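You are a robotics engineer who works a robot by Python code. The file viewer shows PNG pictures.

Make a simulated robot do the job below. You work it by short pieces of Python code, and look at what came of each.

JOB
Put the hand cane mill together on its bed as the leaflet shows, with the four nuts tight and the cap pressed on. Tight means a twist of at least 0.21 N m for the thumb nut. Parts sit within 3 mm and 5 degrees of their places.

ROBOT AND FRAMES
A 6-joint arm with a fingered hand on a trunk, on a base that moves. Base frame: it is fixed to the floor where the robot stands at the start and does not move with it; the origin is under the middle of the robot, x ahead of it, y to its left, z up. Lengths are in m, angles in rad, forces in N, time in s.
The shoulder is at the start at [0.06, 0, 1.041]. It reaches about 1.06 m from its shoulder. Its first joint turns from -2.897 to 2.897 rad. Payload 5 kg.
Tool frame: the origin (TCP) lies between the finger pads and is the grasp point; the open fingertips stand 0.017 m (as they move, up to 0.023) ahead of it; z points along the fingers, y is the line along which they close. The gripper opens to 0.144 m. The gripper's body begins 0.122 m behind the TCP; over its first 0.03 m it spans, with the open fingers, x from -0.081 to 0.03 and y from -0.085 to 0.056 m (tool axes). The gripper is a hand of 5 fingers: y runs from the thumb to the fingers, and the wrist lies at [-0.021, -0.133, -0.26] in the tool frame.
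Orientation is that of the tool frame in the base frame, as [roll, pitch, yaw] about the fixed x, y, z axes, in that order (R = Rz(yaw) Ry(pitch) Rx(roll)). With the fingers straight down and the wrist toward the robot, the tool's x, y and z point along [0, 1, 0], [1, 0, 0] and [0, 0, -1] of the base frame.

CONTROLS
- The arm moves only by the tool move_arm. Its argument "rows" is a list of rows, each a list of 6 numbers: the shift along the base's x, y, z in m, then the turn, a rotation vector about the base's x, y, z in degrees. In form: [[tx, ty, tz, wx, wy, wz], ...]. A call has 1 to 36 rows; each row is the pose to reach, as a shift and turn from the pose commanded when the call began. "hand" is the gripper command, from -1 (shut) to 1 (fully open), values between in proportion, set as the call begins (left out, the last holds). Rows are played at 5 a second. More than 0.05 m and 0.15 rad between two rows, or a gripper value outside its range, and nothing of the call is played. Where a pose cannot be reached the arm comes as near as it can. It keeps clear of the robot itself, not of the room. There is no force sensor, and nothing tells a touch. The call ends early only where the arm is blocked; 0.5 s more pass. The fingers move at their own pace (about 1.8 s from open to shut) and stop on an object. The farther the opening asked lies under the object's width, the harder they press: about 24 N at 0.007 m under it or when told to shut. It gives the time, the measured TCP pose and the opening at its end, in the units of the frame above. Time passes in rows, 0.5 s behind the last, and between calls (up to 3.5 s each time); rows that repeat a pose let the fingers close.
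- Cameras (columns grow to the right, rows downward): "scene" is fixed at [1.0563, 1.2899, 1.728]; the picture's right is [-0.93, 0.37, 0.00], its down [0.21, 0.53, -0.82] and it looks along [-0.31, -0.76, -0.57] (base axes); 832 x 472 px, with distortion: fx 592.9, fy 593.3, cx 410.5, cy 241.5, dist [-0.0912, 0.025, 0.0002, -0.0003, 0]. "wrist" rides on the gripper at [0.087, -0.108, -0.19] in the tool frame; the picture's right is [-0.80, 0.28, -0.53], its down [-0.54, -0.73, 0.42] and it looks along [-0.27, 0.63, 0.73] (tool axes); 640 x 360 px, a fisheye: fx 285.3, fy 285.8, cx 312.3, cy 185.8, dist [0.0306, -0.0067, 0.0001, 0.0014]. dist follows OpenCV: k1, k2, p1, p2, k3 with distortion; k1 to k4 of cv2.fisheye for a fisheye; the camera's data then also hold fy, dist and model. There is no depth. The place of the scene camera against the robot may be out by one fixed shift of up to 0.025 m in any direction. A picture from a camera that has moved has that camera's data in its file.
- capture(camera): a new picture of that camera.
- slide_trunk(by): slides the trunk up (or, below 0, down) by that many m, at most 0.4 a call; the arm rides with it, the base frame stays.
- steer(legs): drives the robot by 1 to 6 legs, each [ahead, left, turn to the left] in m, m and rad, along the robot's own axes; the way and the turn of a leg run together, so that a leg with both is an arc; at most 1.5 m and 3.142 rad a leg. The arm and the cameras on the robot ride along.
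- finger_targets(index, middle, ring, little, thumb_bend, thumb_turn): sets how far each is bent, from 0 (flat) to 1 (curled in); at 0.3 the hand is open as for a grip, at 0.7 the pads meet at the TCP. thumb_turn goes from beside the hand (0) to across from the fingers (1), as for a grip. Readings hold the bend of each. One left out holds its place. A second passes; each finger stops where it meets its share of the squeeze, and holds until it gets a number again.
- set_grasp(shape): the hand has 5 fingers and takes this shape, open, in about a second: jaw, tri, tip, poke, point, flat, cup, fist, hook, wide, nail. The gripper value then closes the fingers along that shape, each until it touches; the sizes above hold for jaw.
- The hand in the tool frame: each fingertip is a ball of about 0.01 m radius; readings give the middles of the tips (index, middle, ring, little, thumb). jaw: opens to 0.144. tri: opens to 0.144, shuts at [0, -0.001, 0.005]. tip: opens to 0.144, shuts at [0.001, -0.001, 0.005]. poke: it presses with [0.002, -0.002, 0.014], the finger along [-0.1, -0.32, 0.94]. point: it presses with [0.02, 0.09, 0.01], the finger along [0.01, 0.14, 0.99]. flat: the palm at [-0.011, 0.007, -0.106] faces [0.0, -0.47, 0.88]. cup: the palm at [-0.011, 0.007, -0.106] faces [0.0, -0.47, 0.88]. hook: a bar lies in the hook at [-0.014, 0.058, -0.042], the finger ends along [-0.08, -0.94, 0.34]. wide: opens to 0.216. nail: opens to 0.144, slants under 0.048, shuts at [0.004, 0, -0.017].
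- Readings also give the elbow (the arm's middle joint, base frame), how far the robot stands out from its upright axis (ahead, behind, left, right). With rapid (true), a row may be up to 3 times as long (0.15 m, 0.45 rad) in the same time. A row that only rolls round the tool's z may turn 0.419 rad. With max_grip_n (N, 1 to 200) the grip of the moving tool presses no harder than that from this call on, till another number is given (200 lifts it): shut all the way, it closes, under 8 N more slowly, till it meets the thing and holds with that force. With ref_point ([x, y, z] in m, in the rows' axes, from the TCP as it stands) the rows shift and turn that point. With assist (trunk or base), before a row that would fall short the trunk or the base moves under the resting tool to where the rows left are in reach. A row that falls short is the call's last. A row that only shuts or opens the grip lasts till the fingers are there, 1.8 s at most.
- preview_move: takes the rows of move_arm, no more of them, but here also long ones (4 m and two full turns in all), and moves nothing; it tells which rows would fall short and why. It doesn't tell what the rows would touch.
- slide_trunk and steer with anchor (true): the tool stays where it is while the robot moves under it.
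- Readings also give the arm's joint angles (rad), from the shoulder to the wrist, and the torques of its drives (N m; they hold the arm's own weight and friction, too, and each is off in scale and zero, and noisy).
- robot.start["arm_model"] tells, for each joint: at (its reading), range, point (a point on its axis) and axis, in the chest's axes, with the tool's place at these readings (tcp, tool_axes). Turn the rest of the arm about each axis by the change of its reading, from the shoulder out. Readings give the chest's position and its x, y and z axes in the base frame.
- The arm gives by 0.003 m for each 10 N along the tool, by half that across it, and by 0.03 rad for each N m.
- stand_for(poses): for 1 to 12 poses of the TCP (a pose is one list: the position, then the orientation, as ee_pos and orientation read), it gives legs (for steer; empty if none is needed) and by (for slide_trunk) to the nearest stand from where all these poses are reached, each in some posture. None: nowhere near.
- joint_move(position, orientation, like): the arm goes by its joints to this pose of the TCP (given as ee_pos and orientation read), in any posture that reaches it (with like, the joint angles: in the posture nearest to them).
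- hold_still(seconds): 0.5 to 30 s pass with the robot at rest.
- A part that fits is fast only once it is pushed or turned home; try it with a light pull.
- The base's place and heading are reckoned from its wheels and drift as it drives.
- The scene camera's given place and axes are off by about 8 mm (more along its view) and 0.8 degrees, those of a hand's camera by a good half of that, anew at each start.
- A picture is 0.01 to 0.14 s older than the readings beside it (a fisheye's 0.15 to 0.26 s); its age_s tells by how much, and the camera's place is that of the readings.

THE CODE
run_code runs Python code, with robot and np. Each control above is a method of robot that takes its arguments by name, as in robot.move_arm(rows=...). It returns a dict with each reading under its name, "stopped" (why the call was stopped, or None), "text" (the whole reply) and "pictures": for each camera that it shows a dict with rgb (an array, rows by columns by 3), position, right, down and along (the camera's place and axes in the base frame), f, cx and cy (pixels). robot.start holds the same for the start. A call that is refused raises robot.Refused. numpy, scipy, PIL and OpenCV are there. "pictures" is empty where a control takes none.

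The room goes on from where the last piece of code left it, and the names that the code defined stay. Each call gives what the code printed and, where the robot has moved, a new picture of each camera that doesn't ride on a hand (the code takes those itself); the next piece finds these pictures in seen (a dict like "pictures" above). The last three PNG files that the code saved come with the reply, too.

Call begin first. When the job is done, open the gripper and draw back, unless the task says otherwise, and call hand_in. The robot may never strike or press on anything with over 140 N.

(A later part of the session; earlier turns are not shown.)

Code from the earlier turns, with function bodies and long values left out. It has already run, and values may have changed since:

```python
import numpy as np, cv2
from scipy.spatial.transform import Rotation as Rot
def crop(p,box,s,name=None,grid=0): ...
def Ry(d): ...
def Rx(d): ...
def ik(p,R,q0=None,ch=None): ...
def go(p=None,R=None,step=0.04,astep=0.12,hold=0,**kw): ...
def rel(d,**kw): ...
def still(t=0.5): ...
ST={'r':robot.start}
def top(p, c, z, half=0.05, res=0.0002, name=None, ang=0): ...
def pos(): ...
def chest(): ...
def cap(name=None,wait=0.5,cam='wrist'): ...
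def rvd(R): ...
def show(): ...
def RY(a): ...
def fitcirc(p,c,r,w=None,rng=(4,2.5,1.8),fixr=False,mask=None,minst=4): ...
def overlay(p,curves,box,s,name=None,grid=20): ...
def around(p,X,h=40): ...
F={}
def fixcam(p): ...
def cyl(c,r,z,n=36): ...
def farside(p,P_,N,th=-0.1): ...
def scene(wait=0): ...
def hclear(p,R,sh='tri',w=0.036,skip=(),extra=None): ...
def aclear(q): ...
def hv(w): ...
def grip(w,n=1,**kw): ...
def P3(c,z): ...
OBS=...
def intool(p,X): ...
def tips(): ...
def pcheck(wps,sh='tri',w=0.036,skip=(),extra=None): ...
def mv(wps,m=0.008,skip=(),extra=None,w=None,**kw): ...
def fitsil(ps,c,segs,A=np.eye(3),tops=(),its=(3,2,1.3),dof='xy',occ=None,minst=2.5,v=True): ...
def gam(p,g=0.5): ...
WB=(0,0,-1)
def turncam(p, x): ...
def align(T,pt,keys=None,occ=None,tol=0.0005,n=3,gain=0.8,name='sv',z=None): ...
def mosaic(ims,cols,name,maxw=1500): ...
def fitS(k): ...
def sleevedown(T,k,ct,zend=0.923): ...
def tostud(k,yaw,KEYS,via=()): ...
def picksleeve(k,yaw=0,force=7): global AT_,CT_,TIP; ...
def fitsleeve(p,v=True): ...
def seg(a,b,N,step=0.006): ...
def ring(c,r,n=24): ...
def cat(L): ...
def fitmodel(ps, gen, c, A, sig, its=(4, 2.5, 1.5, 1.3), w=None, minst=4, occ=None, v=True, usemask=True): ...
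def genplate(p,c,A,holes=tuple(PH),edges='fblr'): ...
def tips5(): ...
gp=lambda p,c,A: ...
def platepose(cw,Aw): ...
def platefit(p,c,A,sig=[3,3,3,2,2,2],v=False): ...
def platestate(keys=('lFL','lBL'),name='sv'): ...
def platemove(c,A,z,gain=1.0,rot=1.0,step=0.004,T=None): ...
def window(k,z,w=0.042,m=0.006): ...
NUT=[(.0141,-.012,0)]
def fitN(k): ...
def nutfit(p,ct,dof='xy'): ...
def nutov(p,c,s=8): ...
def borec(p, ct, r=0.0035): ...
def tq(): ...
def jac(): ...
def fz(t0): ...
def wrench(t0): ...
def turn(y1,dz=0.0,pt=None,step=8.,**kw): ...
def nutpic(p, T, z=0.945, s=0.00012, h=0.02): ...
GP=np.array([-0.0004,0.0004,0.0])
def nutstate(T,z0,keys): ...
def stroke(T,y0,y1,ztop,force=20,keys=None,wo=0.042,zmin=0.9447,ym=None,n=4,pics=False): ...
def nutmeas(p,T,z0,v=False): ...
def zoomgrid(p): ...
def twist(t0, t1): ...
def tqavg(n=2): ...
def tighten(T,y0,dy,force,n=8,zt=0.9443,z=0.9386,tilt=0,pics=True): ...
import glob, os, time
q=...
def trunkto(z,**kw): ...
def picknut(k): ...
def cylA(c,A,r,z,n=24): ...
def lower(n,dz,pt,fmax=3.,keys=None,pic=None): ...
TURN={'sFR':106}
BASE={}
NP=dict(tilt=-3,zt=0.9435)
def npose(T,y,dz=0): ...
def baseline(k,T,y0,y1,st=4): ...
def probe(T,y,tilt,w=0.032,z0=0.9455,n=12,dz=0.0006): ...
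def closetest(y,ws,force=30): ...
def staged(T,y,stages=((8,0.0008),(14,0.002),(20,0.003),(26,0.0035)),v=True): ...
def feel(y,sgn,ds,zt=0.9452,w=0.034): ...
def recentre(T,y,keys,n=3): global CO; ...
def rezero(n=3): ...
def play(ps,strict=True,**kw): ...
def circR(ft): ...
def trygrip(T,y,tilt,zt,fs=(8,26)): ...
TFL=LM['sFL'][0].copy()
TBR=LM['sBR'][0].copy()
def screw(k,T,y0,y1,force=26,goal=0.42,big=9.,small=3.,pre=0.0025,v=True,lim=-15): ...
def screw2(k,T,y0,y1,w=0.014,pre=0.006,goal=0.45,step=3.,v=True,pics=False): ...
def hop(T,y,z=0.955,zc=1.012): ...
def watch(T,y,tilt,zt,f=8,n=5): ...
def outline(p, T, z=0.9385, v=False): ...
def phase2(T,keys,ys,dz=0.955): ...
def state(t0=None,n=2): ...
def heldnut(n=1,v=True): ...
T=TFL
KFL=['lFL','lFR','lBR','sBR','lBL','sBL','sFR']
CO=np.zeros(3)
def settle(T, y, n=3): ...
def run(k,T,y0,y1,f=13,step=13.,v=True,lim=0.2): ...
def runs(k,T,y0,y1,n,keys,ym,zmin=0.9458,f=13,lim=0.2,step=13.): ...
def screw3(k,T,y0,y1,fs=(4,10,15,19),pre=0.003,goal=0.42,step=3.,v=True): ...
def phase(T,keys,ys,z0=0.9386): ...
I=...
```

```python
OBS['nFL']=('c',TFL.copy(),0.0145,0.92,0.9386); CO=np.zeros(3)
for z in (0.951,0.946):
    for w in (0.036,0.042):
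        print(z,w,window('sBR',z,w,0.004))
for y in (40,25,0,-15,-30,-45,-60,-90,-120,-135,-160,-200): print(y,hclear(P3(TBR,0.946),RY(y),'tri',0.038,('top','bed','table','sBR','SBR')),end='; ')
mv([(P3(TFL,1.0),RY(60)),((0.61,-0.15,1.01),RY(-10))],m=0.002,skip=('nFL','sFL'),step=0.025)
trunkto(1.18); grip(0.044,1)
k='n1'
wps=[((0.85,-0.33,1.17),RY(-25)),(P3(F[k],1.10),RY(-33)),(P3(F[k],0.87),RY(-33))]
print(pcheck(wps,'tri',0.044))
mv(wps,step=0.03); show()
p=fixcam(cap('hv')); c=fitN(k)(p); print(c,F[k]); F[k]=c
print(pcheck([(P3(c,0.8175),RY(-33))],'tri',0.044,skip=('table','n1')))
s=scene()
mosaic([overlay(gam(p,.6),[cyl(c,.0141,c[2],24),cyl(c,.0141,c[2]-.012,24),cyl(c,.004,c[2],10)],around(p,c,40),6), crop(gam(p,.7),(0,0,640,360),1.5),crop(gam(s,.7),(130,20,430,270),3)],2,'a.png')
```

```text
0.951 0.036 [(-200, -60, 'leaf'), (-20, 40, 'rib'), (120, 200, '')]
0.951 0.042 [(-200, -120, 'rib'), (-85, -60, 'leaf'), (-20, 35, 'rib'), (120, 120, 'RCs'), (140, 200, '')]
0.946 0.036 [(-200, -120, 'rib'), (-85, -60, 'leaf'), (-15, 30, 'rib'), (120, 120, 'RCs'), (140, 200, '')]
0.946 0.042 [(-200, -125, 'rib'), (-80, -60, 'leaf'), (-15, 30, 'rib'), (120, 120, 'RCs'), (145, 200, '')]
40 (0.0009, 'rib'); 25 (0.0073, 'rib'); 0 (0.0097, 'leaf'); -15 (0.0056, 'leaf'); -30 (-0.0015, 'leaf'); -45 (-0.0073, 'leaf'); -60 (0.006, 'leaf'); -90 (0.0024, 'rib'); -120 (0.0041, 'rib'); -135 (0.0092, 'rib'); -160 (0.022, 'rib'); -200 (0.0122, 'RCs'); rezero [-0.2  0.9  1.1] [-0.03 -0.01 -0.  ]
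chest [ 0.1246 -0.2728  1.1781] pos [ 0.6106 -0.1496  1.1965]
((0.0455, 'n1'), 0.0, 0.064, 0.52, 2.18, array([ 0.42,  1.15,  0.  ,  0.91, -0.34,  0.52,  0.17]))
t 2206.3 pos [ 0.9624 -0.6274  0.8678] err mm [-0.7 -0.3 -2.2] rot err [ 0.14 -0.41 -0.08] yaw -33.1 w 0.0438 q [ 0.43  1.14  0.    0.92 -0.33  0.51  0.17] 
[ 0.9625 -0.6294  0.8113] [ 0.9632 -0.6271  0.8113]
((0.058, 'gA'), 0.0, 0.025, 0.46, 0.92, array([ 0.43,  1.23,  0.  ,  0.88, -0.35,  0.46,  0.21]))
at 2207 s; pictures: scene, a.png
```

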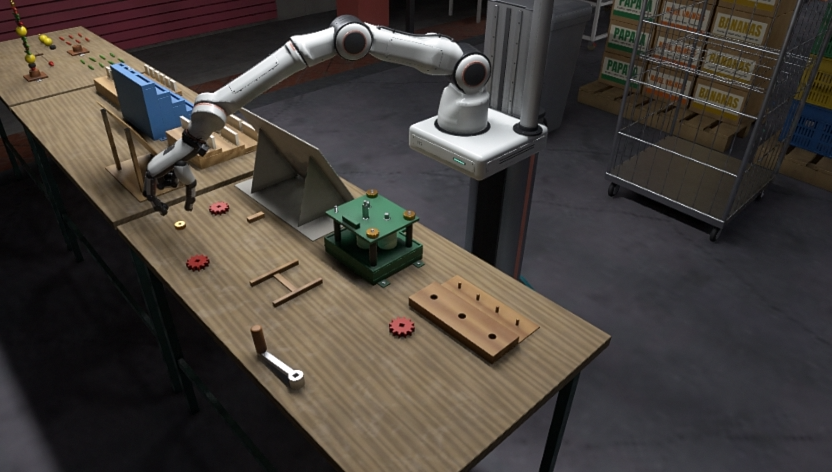

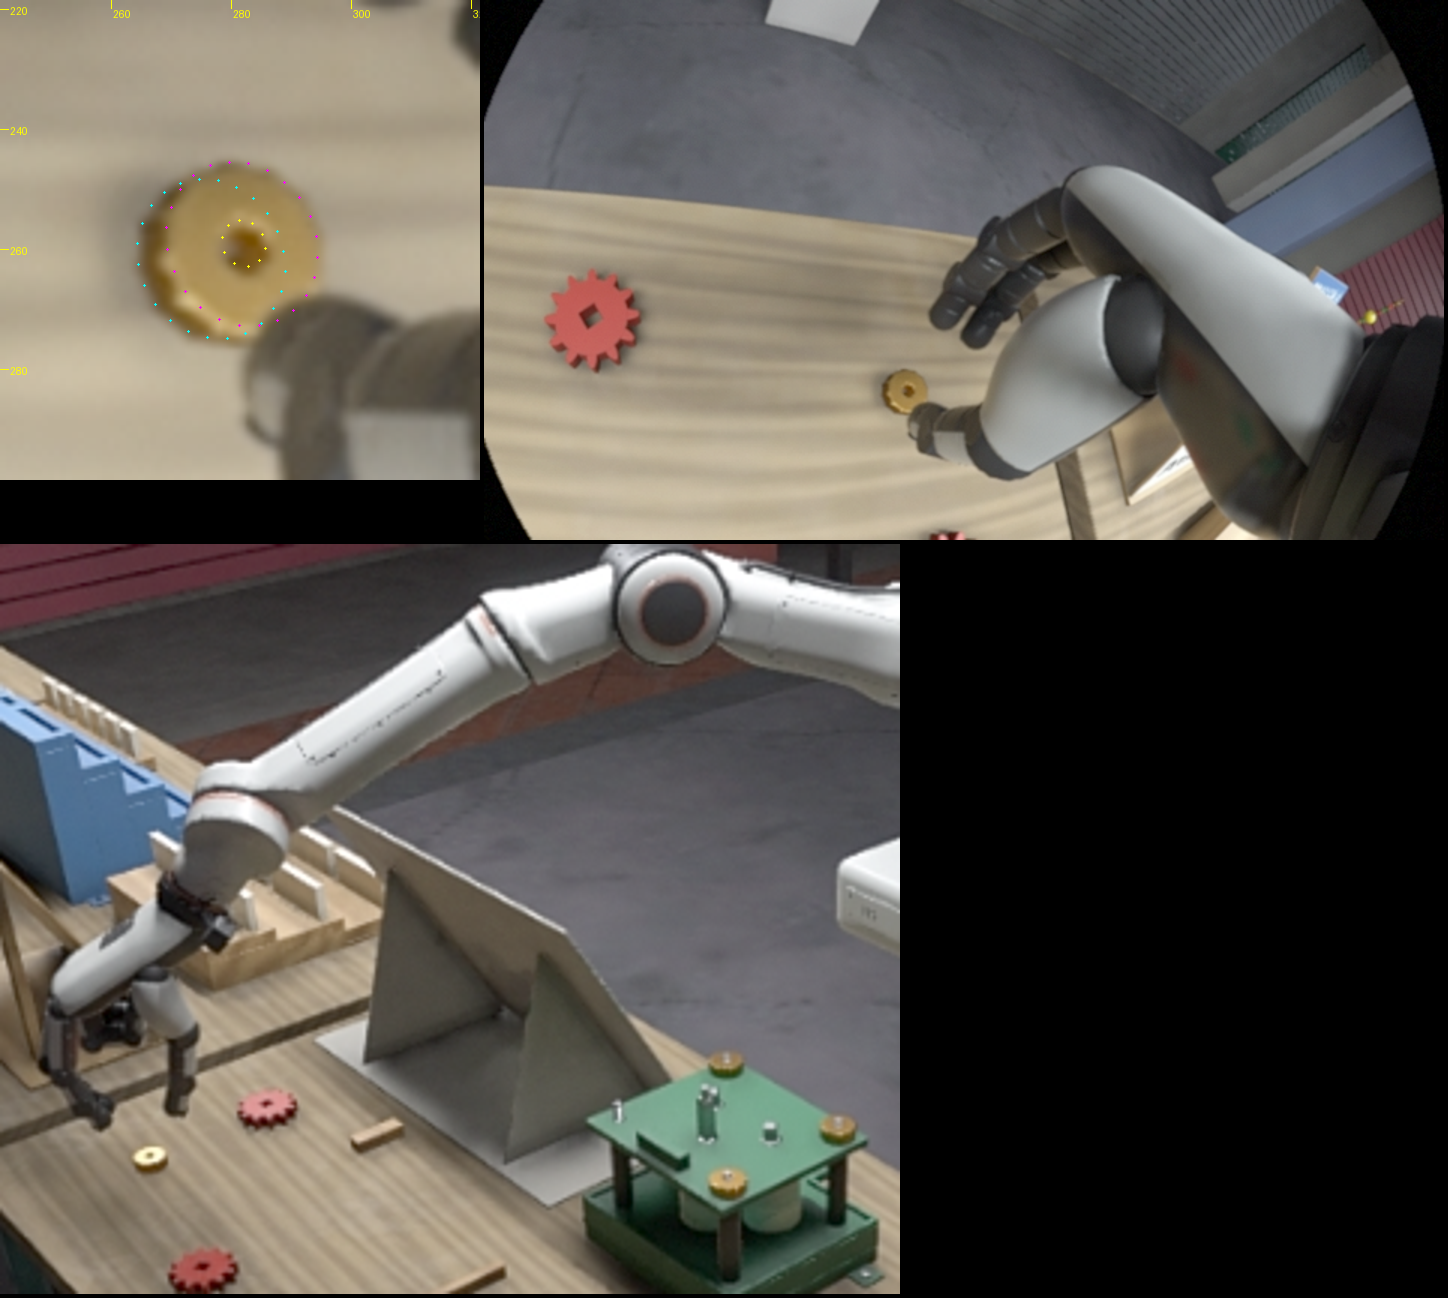

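```python
ct=picknut('n1'); show(); h,im=heldnut()
```

```text
part [ 0.9625 -0.6294  0.8113] in tool [-1.8  0.8 57.4] move [ -0.5  -1.3 -36.7]
  part [ 0.963  -0.6294  0.8113] in tool [-0.7  1.3 21.3] move [  0.3  -0.6 -14.8]
  part [ 0.9633 -0.6306  0.8113] in tool [-1.   1.3  7.5] move [-0.  -0.9 -1. ]
  part [ 0.9639 -0.6305  0.8113] in tool [-0.4  1.   6.8] move [ 0.1 -0.2 -0.3]
0.019 [[12.1, 19.3, 6.4], [-11.9, 21.3, 6.1], [0.5, -22.4, 5.2]]
  nut in tool [-0.22  1.31  6.21] bore [-0.35  1.54  6.21] 0.27 0.67
0.0201 [[12.4, 19.7, 4.6], [-13.1, 18.6, 4.7], [1.1, -21.7, 3.7]]
t 2215.4 pos [ 0.9633 -0.6288  0.8477] err mm [ 0.3  1.  -0.1] rot err [ 0.14 -0.41 -0.08] yaw -33.1 w 0.0201 q [ 0.43  1.18  0.    0.91 -0.33  0.48  0.19] 
  top [0.2 0.4 6.2] tilt [-7.3 -4.6] bottom [-0.8  1.9 18.1] 0.0202
at 2216 s; pictures: scene, a.png
```

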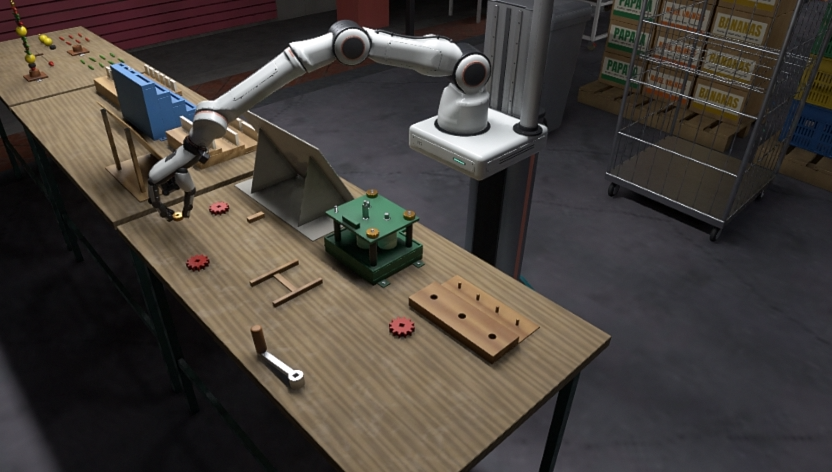

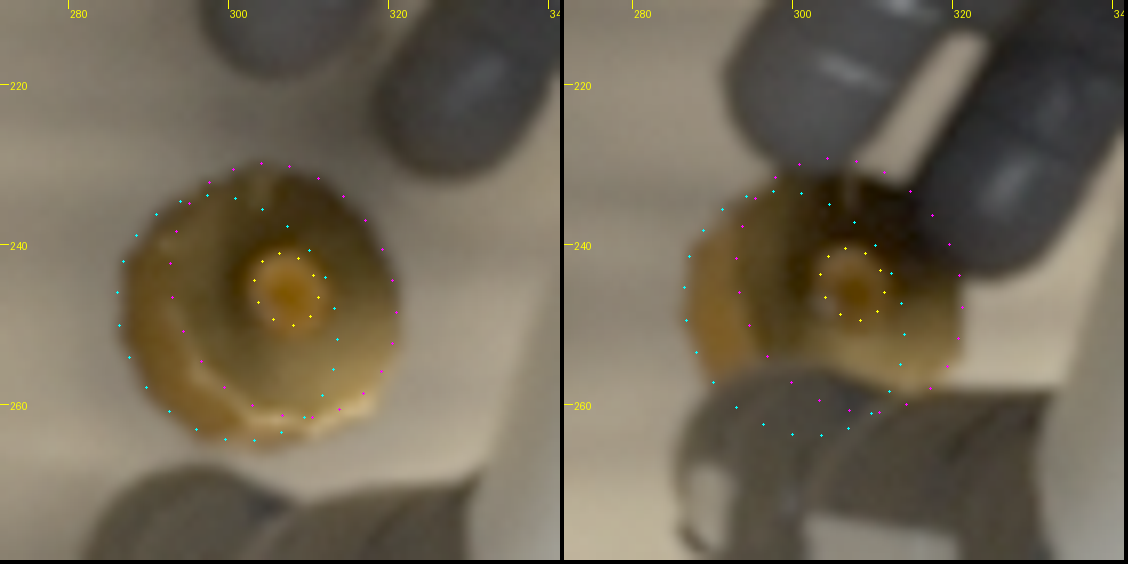

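```python
wps=[(P3(F['n1'],1.12),RY(-33)),((0.85,-0.33,1.19),RY(-22)),((0.64,-0.13,1.22),RY(-15))]
print(pcheck(wps,'tri',0.02)); mv(wps,step=0.03); trunkto(0.99)
H=[]; I=[]
for y,P_ in ((-60,(0.66,-0.12,1.03)),(-100,(0.74,-0.14,1.02)),(-133,(0.77,-0.2,1.0))):
    mv([(np.array(P_),RY(y))],step=0.02,astep=0.1); h,im=heldnut(); H.append(h); I.append(im)
mosaic(I,3,'a.png'); print(np.mean(H,0)); show()
q=np.array(ST['r']['joint angles'])
for y in range(-125,-226,-10):
    q,e=ik(P3(TBR,0.9455),RY(y),q); print(y,q.round(2),round(e,4),round(aclear(q),3),hclear(P3(TBR,0.9455),RY(y),'tri',0.042,('top','bed','table','sBR','SBR')))
```

```text
((0.0446, 'table'), 0.0, 0.058, 0.51, 2.04, array([-0.47, -0.26,  0.  ,  2.04, -0.82,  1.08,  0.67]))
rezero [ 0.7 -0.  -1.7] [ 0.07 -0.06 -0.04]
chest [ 0.123  -0.273   0.9927] pos [ 0.6392 -0.1295  1.0318]
  top [ 0.2 -0.4  6.2] tilt [-11.6  -3.8] bottom [-0.6  1.9 17.9] 0.0204
  top [ 0.1 -0.1  6.2] tilt [-9.3 -4.7] bottom [-0.9  1.7 18. ] 0.0204
Traceback (most recent call last):
  File "code169", line 5, in <module>
    mv([(np.array(P_),RY(y))],step=0.02,astep=0.1); h,im=heldnut(); H.append(h); I.append(im)
    ~~^^^^^^^^^^^^^^^^^^^^^^^^^^^^^^^^^^^^^^^^^^^^
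Stop: unsafe ((0.0458, 'rib'), 0.0066, 0.194, 2.42, 1.11, array([-0.28,  0.73,  0.  ,  0.87, -1.67,  2.86,  1.21]))
at 2235 s; pictures: scene
```

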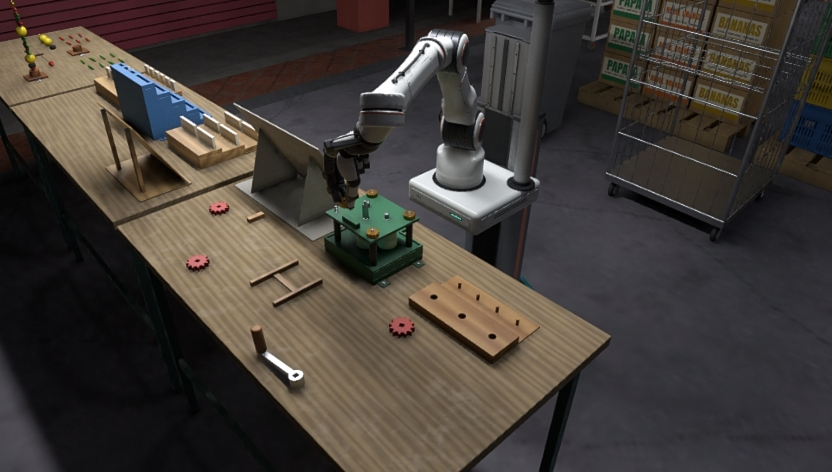

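```python
c,Cx=chest()
for dz in (0,0.08,0.18):
    q=np.array(ST['r']['joint angles']); print('trunk +',dz)
    for y in range(-105,-226,-10):
        q,e=ik(P3(TBR,0.9455),RY(y),q,ch=(c+[0,0,dz],Cx)); print('  ',y,q.round(2),round(e,4),hclear(P3(TBR,0.9455),RY(y),'tri',0.042,('top','bed','table','sBR','SBR')) if dz==0 else '')
```

```text
trunk + 0
   -105 [-0.32  0.36  0.    1.56 -1.17  1.96  1.6 ] 0.0 (-0.0008, 'rib')
   -115 [-0.3   0.42  0.    1.47 -1.18  2.1   1.64] 0.0 (0.0011, 'rib')
   -125 [-0.28  0.47  0.    1.39 -1.2   2.23  1.68] 0.0 (0.0039, 'rib')
   -135 [-0.25  0.52  0.    1.32 -1.21  2.36  1.72] 0.0 (0.0078, 'rib')
   -145 [-0.22  0.57  0.    1.25 -1.21  2.48  1.77] 0.0 (0.013, 'rib')
   -155 [-0.19  0.6   0.    1.2  -1.21  2.58  1.83] 0.0 (0.0188, 'rib')
   -165 [-0.15  0.63  0.    1.16 -1.18  2.66  1.91] 0.0 (0.0213, 'RCs')
   -175 [-0.12  0.64  0.    1.13 -1.12  2.69  2.03] 0.0 (0.0187, 'RCs')
   -185 [-0.08  0.65  0.    1.12 -1.02  2.67  2.2 ] 0.0 (0.0137, 'RCs')
   -195 [-0.05  0.64  0.    1.13 -0.87  2.61  2.4 ] 0.0 (0.0115, 'RCs')
   -205 [-0.01  0.63  0.    1.16 -0.72  2.52  2.61] 0.0 (0.0132, 'RCs')
   -215 [ 0.02  0.6   0.    1.21 -0.55  2.4   2.83] 0.0 (0.0069, 'RCs')
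   -225 [ 0.06  0.58  0.    1.24 -0.42  2.31  3.  ] 0.0047 (0.0009, 'RCs')
trunk + 0.08
   -105 [-0.32  0.44  0.    1.65 -1.07  1.76  1.78] 0.0 
   -115 [-0.3   0.49  0.    1.57 -1.06  1.88  1.83] 0.0 
   -125 [-0.28  0.54  0.    1.49 -1.05  1.99  1.88] 0.0 
   -135 [-0.25  0.59  0.    1.42 -1.03  2.1   1.94] 0.0 
   -145 [-0.22  0.63  0.    1.36 -1.01  2.19  2.01] 0.0 
   -155 [-0.19  0.66  0.    1.31 -0.97  2.26  2.09] 0.0 
   -165 [-0.15  0.68  0.    1.27 -0.92  2.31  2.19] 0.0 
   -175 [-0.12  0.7   0.    1.25 -0.85  2.34  2.3 ] 0.0 
   -185 [-0.08  0.7   0.    1.24 -0.76  2.33  2.44] 0.0 
   -195 [-0.05  0.7   0.    1.25 -0.65  2.29  2.6 ] 0.0 
   -205 [-0.01  0.68  0.    1.27 -0.52  2.22  2.77] 0.0 
   -215 [ 0.02  0.65  0.    1.31 -0.39  2.14  2.94] 0.0 
   -225 [ 0.07  0.66  0.    1.31 -0.32  2.14  3.  ] 0.0154 
trunk + 0.18
   -105 [-0.32  0.58  0.    1.71 -1.    1.53  1.98] 0.0 
   -115 [-0.3   0.63  0.    1.63 -0.97  1.65  2.02] 0.0 
   -125 [-0.28  0.67  0.    1.55 -0.93  1.75  2.07] 0.0 
   -135 [-0.25  0.71  0.    1.48 -0.9   1.84  2.13] 0.0 
   -145 [-0.22  0.75  0.    1.42 -0.85  1.92  2.2 ] 0.0 
   -155 [-0.19  0.78  0.    1.37 -0.8   1.99  2.28] 0.0 
   -165 [-0.15  0.8   0.    1.33 -0.74  2.03  2.37] 0.0 
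   -175 [-0.12  0.81  0.    1.31 -0.67  2.05  2.48] 0.0 
   -185 [-0.08  0.82  0.    1.3  -0.58  2.04  2.6 ] 0.0 
   -195 [-0.05  0.81  0.    1.31 -0.48  2.01  2.73] 0.0 
   -205 [-0.01  0.8   0.    1.34 -0.38  1.96  2.88] 0.0 
   -215 [ 0.03  0.78  0.    1.37 -0.27  1.9   3.  ] 0.0025 
   -225 [ 0.08  0.79  0.    1.37 -0.18  1.91  3.  ] 0.0232
at 2235 s; pictures: none, as the robot has not moved
```

```python
trunkto(1.06); T=TBR
mv([(np.array([0.74,-0.17,1.02]),RY(-136))],step=0.02,astep=0.1); h,im=heldnut(); H.append(h); print(np.mean(H,0))
TILT=Rx(5.5)@Ry(2); cb_=np.array([-0.0007,0.0016,0.018]); R=RY(-140)@TILT
wps=[(P3(T,0.985)-R@cb_,R),(P3(T,0.947)-R@cb_,R)]
print(pcheck(wps,'tri',0.02)); mv(wps,m=0.004,step=0.015)
KBR=['lFL','lFR','lBR','sFL','lBL','sBL','sFR']
p,X=align(T,cb_,KBR,z=0.9455)
c=p['tp']+p['tR']@cb_; A=np.eye(3); c=c+[0,0,0.012]
s=scene()
mosaic([overlay(gam(p,.6),[cylA(c,A,.0141,0),cylA(c,A,.0141,-.012),cyl(T,.004,T[2],10)],(262,210,342,290),7),overlay(gam(s,.6),[cylA(c,A,.0141,0),cylA(c,A,.0141,-.012),cyl(T,.004,T[2],10)],around(s,T,20),14),crop(gam(p,.7),(0,0,640,360),1.5)],2,'a.png',1700)
for y in (-140,-170,-205): R=RY(y)@TILT; print(hclear(P3(T,0.930)-R@cb_,R,'tri',0.02,('bed','table','sBR','SBR','top')))
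```

```text
rezero [-1.3  0.8  0.5] [ 0.02 -0.14 -0.  ]
chest [ 0.1261 -0.2711  1.0565] pos [ 0.7418 -0.1412  1.0878]
  top [-0.  -0.5  6.2] tilt [-14.6  -3.5] bottom [-0.8  2.4 17.8] 0.0204
[  0.1216  -0.3582   6.1982 -11.8296  -3.9733  -0.7371   2.0103  17.9219]
((0.0143, 'sBR'), 0.0, 0.137, 2.07, 1.46, array([-0.23,  0.48,  0.  ,  1.46, -0.97,  2.07,  2.02]))
  loc [ 0.72 -0.09 -0.06 -0.   -0.01  0.  ] {'lBR': 0.07}
  point [ 0.7036 -0.2314  0.9464] off mm [ 0.36  0.24 -0.95]
(0.0182, 'rib')
(0.0173, 'RCs')
(0.0079, 'RCs')
at 2244 s; pictures: scene, a.png
```

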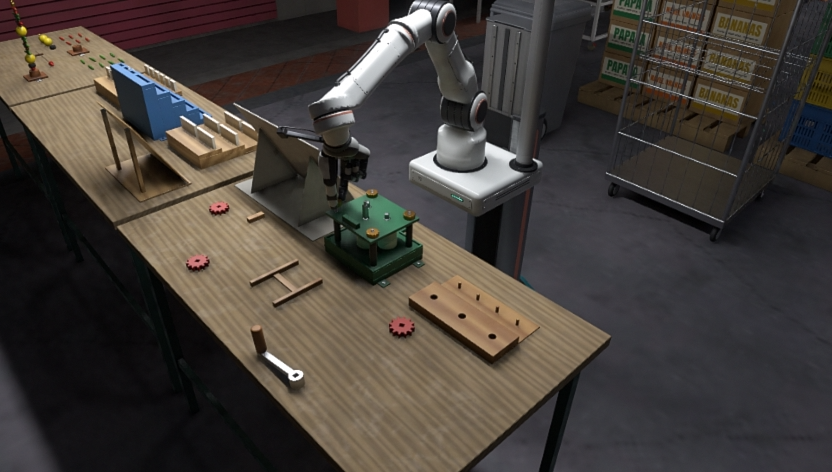

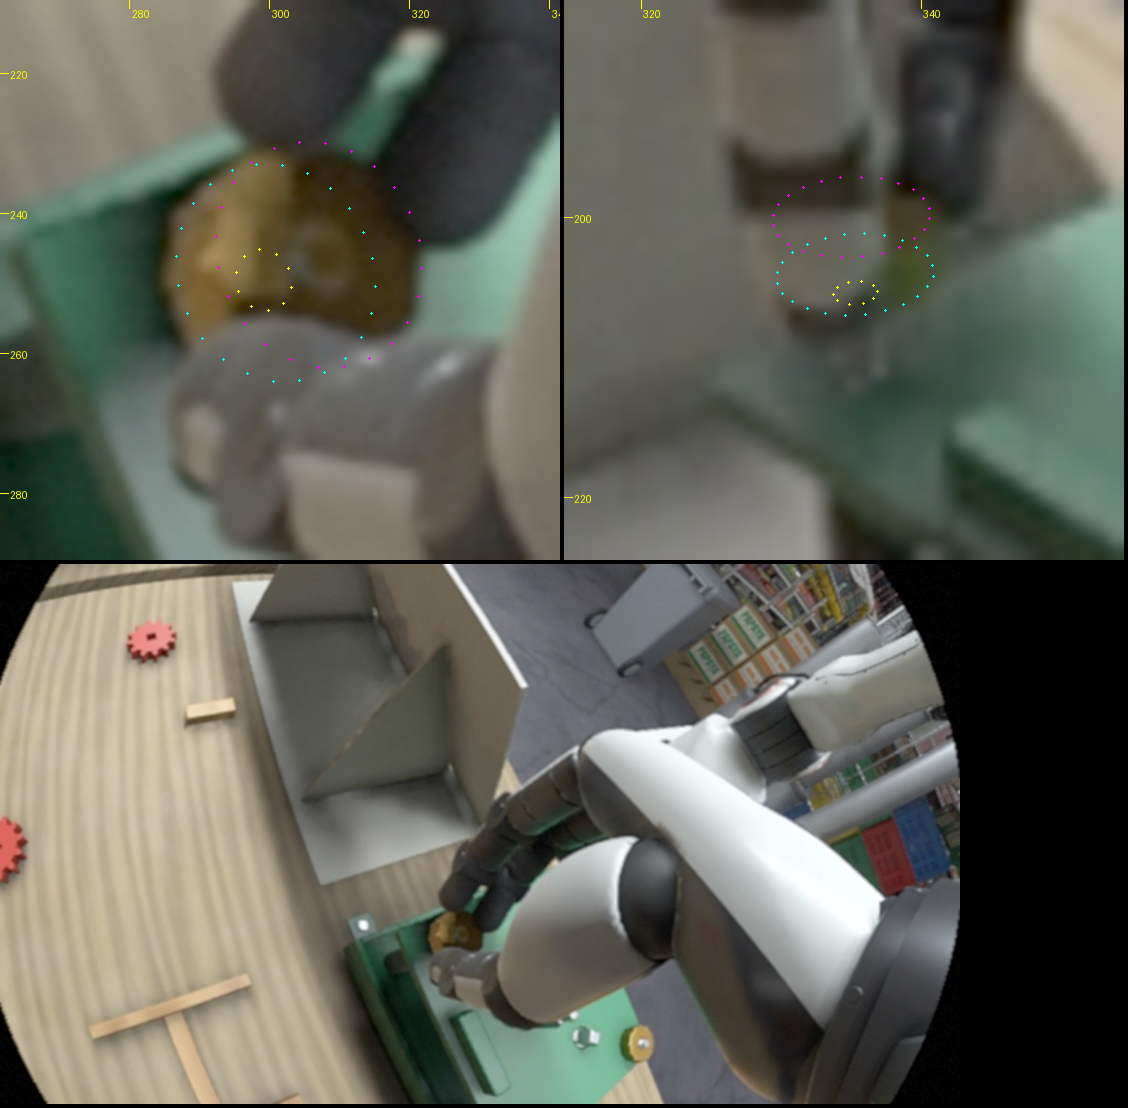

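```python
TILT=Rx(9)@Ry(3); cb_=np.array([-0.0007,0.002,0.0179]); R=RY(-140)@TILT
go(P3(T,0.9475)-R@cb_,R,astep=0.04)
p,X=align(T,cb_,KBR,z=0.9458)
A0=p['tR']@Rx(-11)@Ry(-4)@np.diag([1,-1,-1]); c0=p['tp']+p['tR']@np.array([0.0001,-0.0004,0.0062])
c,A,pts=fitsil(p,c0,NUT,A=A0,tops=[(.004,0)],dof='xyab'); print('bottom',c-A[:,2]*0.012,intool(p,c-A[:,2]*0.012),'axis',A[:,2],'T',T)
s=scene()
mosaic([overlay(gam(p,.6),[cylA(c,A,.0141,0),cylA(c,A,.0141,-.012),cyl(T,.004,T[2],10),cylA(c,A,.004,0,10)],(262,210,342,290),7),overlay(gam(s,.6),[cylA(c,A,.0141,0),cylA(c,A,.0141,-.012),cyl(T,.004,T[2],10)],around(s,T,20),14)],2,'a.png',1700)
```

```text
loc [ 0.03  0.08 -0.    0.   -0.    0.  ] {'lBR': 0.01}
  point [ 0.7042 -0.2308  0.948 ] off mm [-0.24 -0.37 -2.18]
  loc [-0.23  0.29  0.01  0.01  0.   -0.  ] {'lBR': 0.04}
  point [ 0.7034 -0.2314  0.9455] off mm [0.57 0.22 0.33]
  loc [-0.17  0.36  0.01  0.01  0.   -0.  ] {'lBR': 0.04}
  point [ 0.7035 -0.2313  0.9455] off mm [0.5  0.15 0.3 ]
  fit [ 0.704  -0.2315  0.9575] tilt [ 2.3 -1.7] res 0.26 n 40
bottom [ 0.7045 -0.2312  0.9455] [-0.0001  0.0011  0.0181] axis [-0.042  -0.0223  0.9989] T [ 0.704  -0.2312  0.9428]
at 2247 s; pictures: scene, a.png
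```

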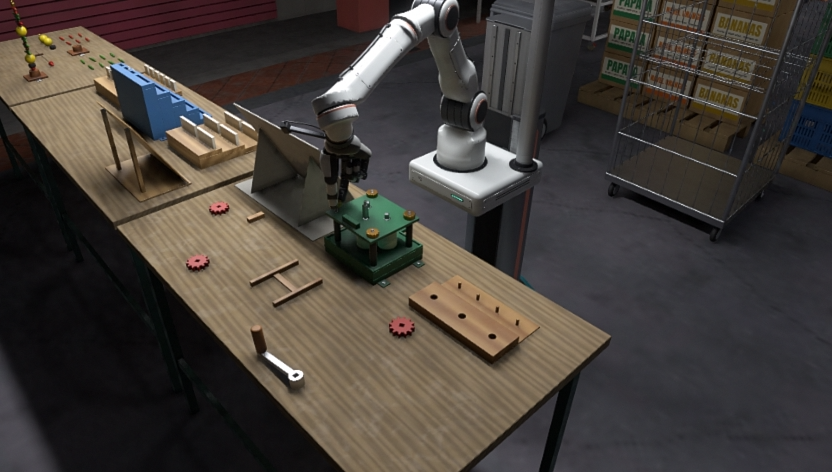

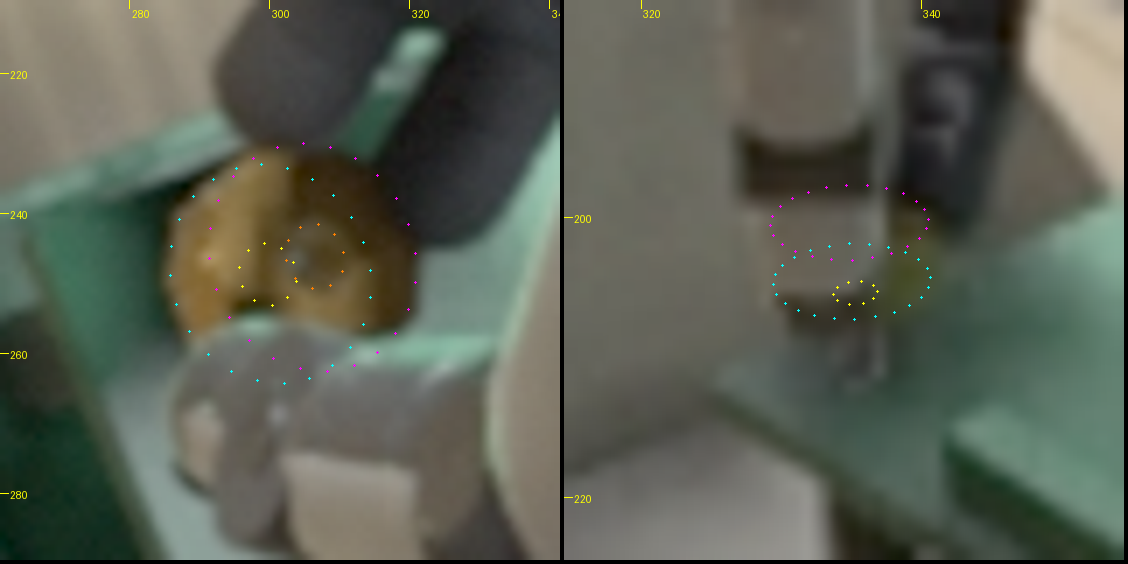

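```python
f,ims=lower(8,0.0017,cb_,fmax=2.0,pic=lambda:crop(gam(fixcam(cap('sv',wait=0)),.6),(272,210,342,280),5))
mosaic(ims,5,'a.png',1750)
```

```text
pt [ 0.7033 -0.2312  0.9441] f -0.2 [[12.4, 19.7, 4.6], [-13.1, 18.6, 4.7], [-0.1, -22.7, 3.5]]
  pt [ 0.7047 -0.2321  0.9423] f 0.4 [[12.4, 19.7, 4.6], [-13.1, 18.6, 4.7], [-0.1, -22.7, 3.5]]
  pt [ 0.7025 -0.2327  0.9404] f 0.5 [[12.4, 19.7, 4.6], [-13.1, 18.6, 4.7], [-0.1, -22.7, 3.5]]
  pt [ 0.7034 -0.2326  0.9395] f 0.4 [[12.4, 19.7, 4.6], [-13.1, 18.6, 4.7], [-0.1, -22.7, 3.5]]
  pt [ 0.7036 -0.2321  0.9365] f 0.5 [[12.4, 19.7, 4.6], [-13.1, 18.6, 4.7], [-0.1, -22.7, 3.5]]
  pt [ 0.7035 -0.2327  0.9358] f -0.2 [[12.4, 19.7, 4.6], [-13.1, 18.6, 4.7], [-0.1, -22.7, 3.5]]
  pt [ 0.7042 -0.2318  0.9338] f 2.1 [[12.4, 19.7, 4.6], [-13.0, 18.2, 4.8], [0.3, -20.3, 4.6]]
   again 1.8
  pt [ 0.7041 -0.232   0.9335] f 5.5 [[12.4, 19.7, 4.6], [-13.0, 18.2, 4.8], [0.3, -20.3, 4.6]]
   again 5.0
at 2254 s; pictures: scene, a.png
```

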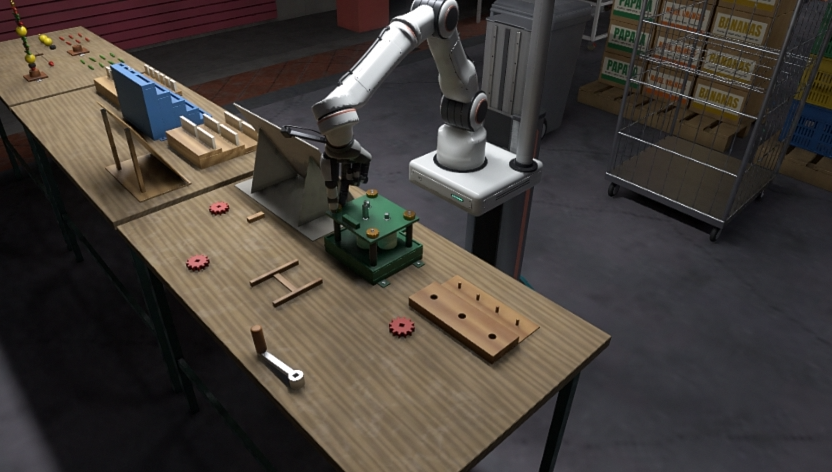

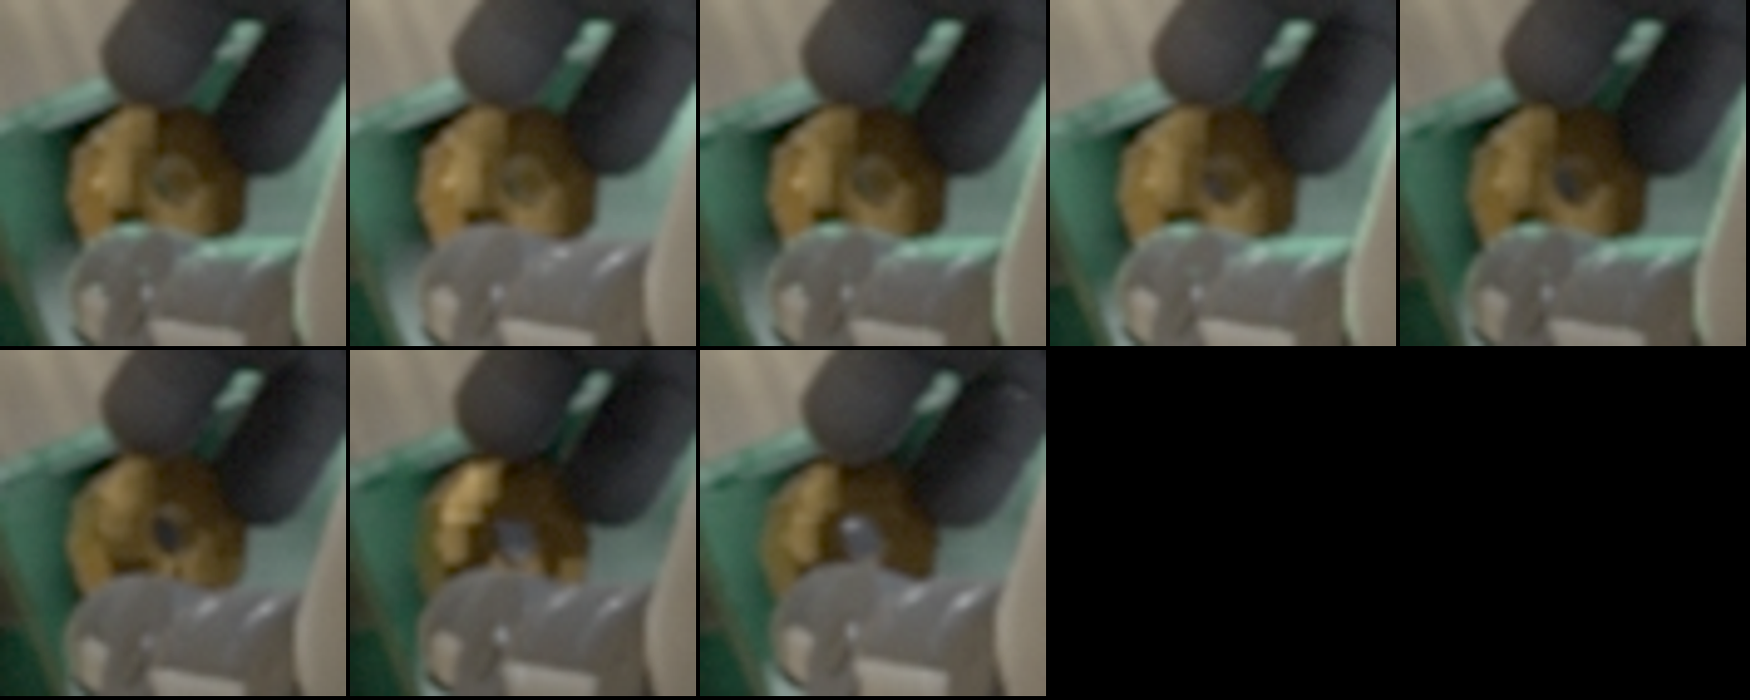

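```python
OBS['nBR']=('c',T.copy(),0.0145,0.92,0.945)
play([(ST['p']+[0,0,0.0015],ST['R']),(ST['p']+[0,0,0.003],ST['R'])],hand=hv(0.04)); grip(0.04,2); rel([0,0,0.006]); go(P3(T,0.956),RY(-145),astep=0.06); rezero()
go(P3(T,0.954),RY(-165),astep=0.1); p,z,ph,am=nutstate(T,0.944,KBR+['sBR']); print(z,ph,am); ims=[top(gam(p,.6),T,z,0.021,0.00012)]
NP.update(tilt=0,zt=0.9475); CO=np.zeros(3)
baseline('sBR',T,-140,-207); show()
TURN['sBR']=0
ok,out=run('sBR',T,-140,-207,v=2,lim=0.3)
turn(-165,pt=GP,step=7); p,z,ph,am=nutstate(T,0.944,KBR+['sBR']); print(z,ph,am); ims.append(top(gam(p,.6),T,z,0.021,0.00012)); mosaic(ims,5,'a.png')
```

```text
rezero [-0.7 -0.7  0.3] [-0.17  0.11  0.02]
0.9444764600935136 6.467650779486205 0.268344409314904
baseline rms [0.264 0.283 0.051 0.235 0.047 0.055 0.029]
t 2275.3 pos [ 0.7046 -0.2324  0.9508] err mm [ 0.4 -0.7  0.3] rot err [ 0.04 -0.06 -0.14] yaw 152.9 w 0.0403 q [-0.    0.66  0.    1.26 -0.54  2.27  2.78] 
   [-140.     -0.02    0.85   -0.22   -0.64   19.2   947.8 ] [-0.3 -0.5  0.3] [[12.1, 19.3, 6.0], [-11.6, 17.5, 5.0], [0.4, -22.9, 4.0]]
   [-153.4     0.05    1.55   -0.11   -0.28   20.1   947.4 ] [-0.2 -0.2 -0.1] [[12.4, 17.5, 4.7], [-11.6, 17.5, 5.0], [0.4, -22.9, 4.0]]
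   [-166.8     0.05    0.31   -0.25    0.32   20.6   947.4 ] [-0.2 -0.3 -0. ] [[11.8, 18.8, 5.5], [-13.5, 18.7, 6.4], [0.1, -21.8, 4.4]]
   [-180.2    -0.07    0.63   -0.91    1.57   20.7   947.6 ] [-0.3 -0.1  0.2] [[11.8, 18.8, 5.5], [-13.5, 18.7, 6.4], [-1.1, -22.7, 3.8]]
   [-193.6     0.01    1.25   -0.65    0.6    20.6   947.3 ] [-0.3 -0.1 -0. ] [[11.8, 18.8, 5.5], [-11.9, 18.3, 6.3], [-0.8, -22.5, 3.8]]
   [-207.     -0.05    0.31   -1.8    -0.48   19.7   947.6 ] [-0.1 -0.2  0.3] [[12.3, 18.6, 6.7], [-11.9, 18.3, 6.3], [-0.8, -22.5, 3.8]]
to -207 twist [-0.02  0.05  0.05 -0.07  0.01 -0.05] F [ 0.7 -1.1  0.6] w 19.7 z 947.6
0.9448045416747173 3.7061015581184527 0.3505189654126112
at 2292 s; pictures: scene, a.png
```

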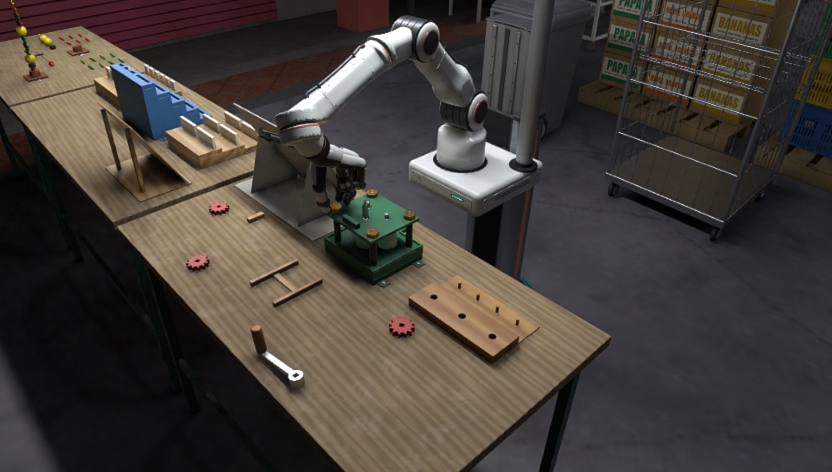

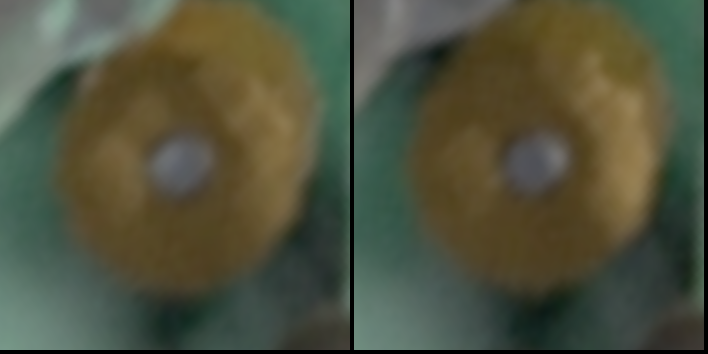

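```python
t_=time.time(); runs('sBR',T,-140,-207,9,KBR+['sBR'],-165,zmin=0.9457,step=17.); print(time.time()-t_)
```

```text
to -207 twist [0.   0.06 0.01 0.07 0.11] F [2.3 0.2 0.1] w 17.8 z 946.4
to -207 twist [0.06 0.06 0.05 0.08 0.07] F [-0.8 -2.3 -0. ] w 18.8 z 946.8
to -207 twist [-0.03  0.12 -0.06 -0.06  0.07] F [-1.1  1.2  1.2] w 20.0 z 946.5
   top 0.9441 CO [-0.0342  0.0935  0.    ] 268.0
to -207 twist [-0.01  0.09 -0.05  0.05  0.13] F [1.1 0.6 0.3] w 21.3 z 946.1
to -207 twist [-0.01  0.05  0.07 -0.08  0.01] F [ 0.7 -1.8 -0.5] w 16.7 z 946.6
to -207 twist [ 0.03  0.1  -0.01  0.05  0.15] F [-0.3 -1.8  0.3] w 19.7 z 945.9
   top 0.9412 CO [-0.1856  0.4022  0.    ] 469.0
to -207 twist [-0.    0.02  0.03 -0.02  0.12] F [ 0.4 -2.2  0.4] w 19.9 z 945.0
to -207 twist [ 0.02  0.03 -0.    0.03  0.16] F [-1.6 -2.2 -0.3] w 20.0 z 944.1
to -207 twist [-0.    0.01  0.04 -0.12  0.08] F [ 2.  -0.4  0.3] w 17.4 z 945.3
   top 0.9400 CO [-0.2681  0.8839  0.    ] 670.0
t 2428.2 pos [ 0.7036 -0.2307  0.95  ] err mm [-0.8 -0.1 -0.5] rot err [-0.1  -0.3  -0.08] yaw -165.1 w 0.0429 q [-0.15  0.66  0.    1.25 -0.96  2.38  2.14] 
185.93412017822266
at 2428 s; pictures: scene, a.png
```

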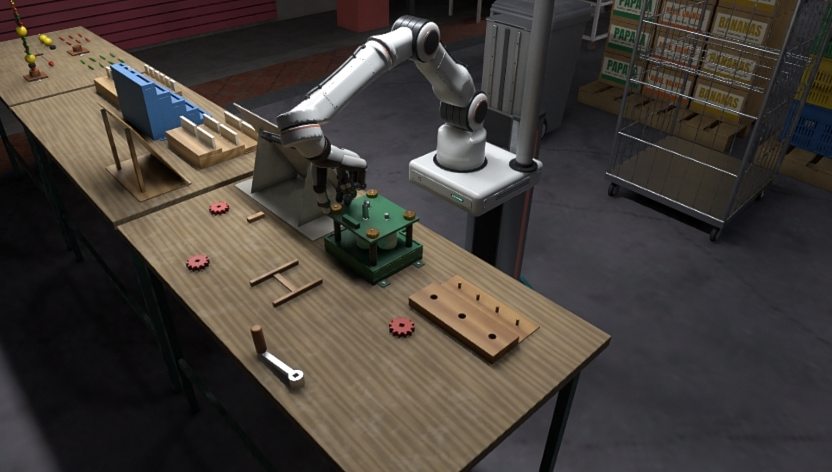

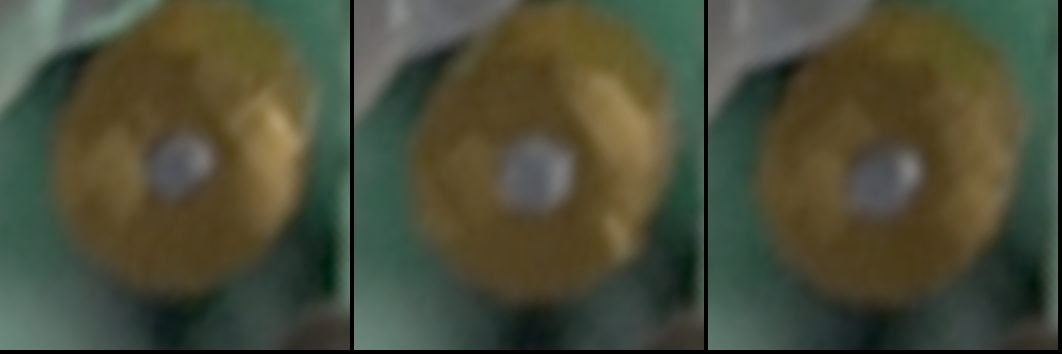

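```python
runs('sBR',T,-140,-207,10,KBR+['sBR'],-165,zmin=0.9458,step=17.,lim=0.22)
```

```text
to -207 twist [-0.    0.02  0.02  0.08  0.14] F [-0.1 -2.1 -0.3] w 19.5 z 946.0
to -207 twist [ 0.02 -0.05 -0.06 -0.07  0.12] F [-0.6  0.2  0.5] w 17.8 z 945.3
to -207 twist [-0.03  0.05 -0.01  0.07  0.1 ] F [ 0.7 -1.  -0.9] w 18.3 z 947.4
   top 0.9417 CO [-0.2706  1.1702  0.    ] 871.0
to -207 twist [ 0.    0.05 -0.02  0.03  0.16] F [-3.2 -1.5 -0.4] w 19.3 z 945.8
to -207 twist [-0.   -0.1   0.06  0.08  0.12] F [-3.8 -0.2 -1.7] w 20.9 z 947.4
to -207 twist [ 0.05  0.07  0.05 -0.1   0.04] F [-3.2  0.4 -0.5] w 21.1 z 947.4
   top 0.9409 CO [0.6294 1.3036 0.    ] 1072.0
to -207 twist [0.02 0.03 0.07 0.12 0.16] F [-1.7  2.4  0. ] w 20.4 z 945.1
to -207 twist [-0.01  0.09  0.04 -0.05  0.07] F [-1.6  1.5 -2.8] w 19.8 z 946.1
to -207 twist [ 0.02  0.07 -0.17  0.04  0.09] F [-0.6  0.9 -2.9] w 18.7 z 947.8
   top 0.9388 CO [1.0197 0.8255 0.    ] 1273.0
to -207 twist [ 0.06  0.08 -0.02  0.05  0.04] F [ 0.1  0.7 -3.7] w 18.7 z 946.8
   top 0.9395 CO [1.0115 0.7509 0.    ] 1340.0
t 2573.5 pos [ 0.7066 -0.2314  0.9503] err mm [ 1.1 -0.7 -0.3] rot err [0.29 0.04 0.09] yaw -164.9 w 0.0411 q [-0.15  0.67  0.    1.24 -0.97  2.39  2.12]
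at 2573 s; pictures: scene, a.png
```

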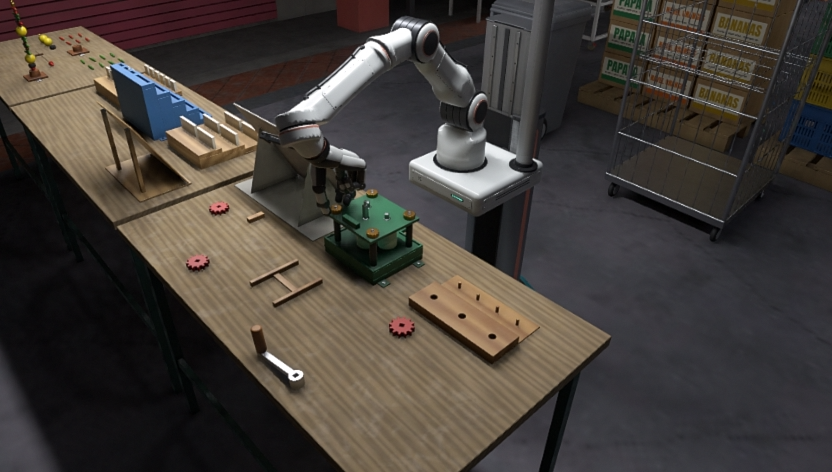

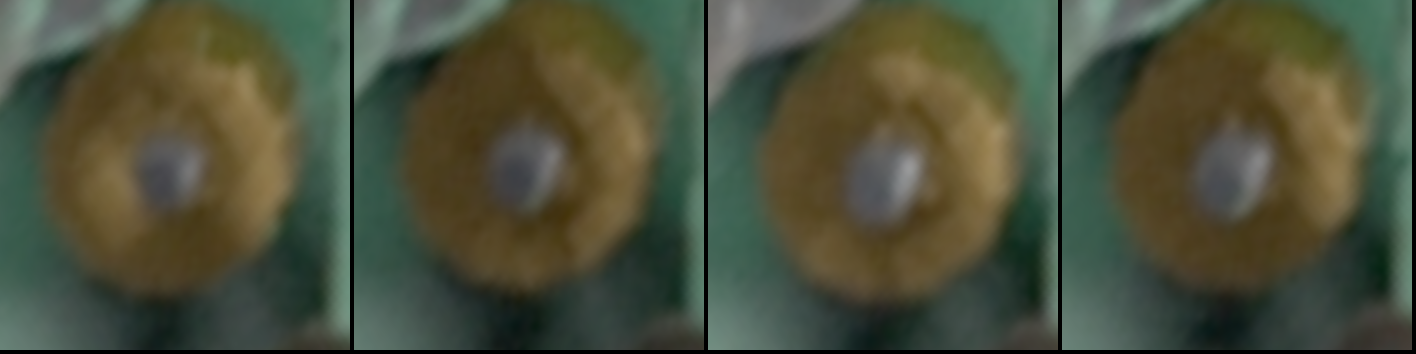

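```python
NP.update(tilt=0,zt=0.9456); CO[:]=[0.0006,0.0007,0]
for i in range(6):
    why,o=screw3('sBR',T,-140,-204,fs=(4,10,15),pre=0.002,goal=0.25,step=10.7)
    if why!='end' or np.sort(o[:,0])[-2:].mean()>0.2: break
ph,I=phase(T,KBR,(-155,-165,-175)); mosaic(I,5,'a.png'); print(TURN)
```

```text
end turned 64 twist [-0.03  0.09  0.08  0.03  0.    0.01  0.11] | Fz -2.5..-3.2 z 944.1..945.0 w 19.0..20.8
end turned 64 twist [ 0.02  0.1   0.05 -0.02 -0.03  0.03  0.12] | Fz -5.2..-4.0 z 944.5..943.3 w 19.1..19.4
goal turned 64 twist [0.01 0.14 0.16 0.23 0.19 0.24 0.28] | Fz -4.1..-4.5 z 946.4..944.5 w 18.8..20.4
   phase 20.2 [(0.94, 17.9, 0.1), (0.9363, 20.6, 0.31), (0.9382, 20.6, 0.22)]
{'sFR': 1648.0, 'sBL': 39.0, 'sFL': np.float64(1921.5), 'sBR': np.float64(1532.0)}
at 2640 s; pictures: scene, a.png
```

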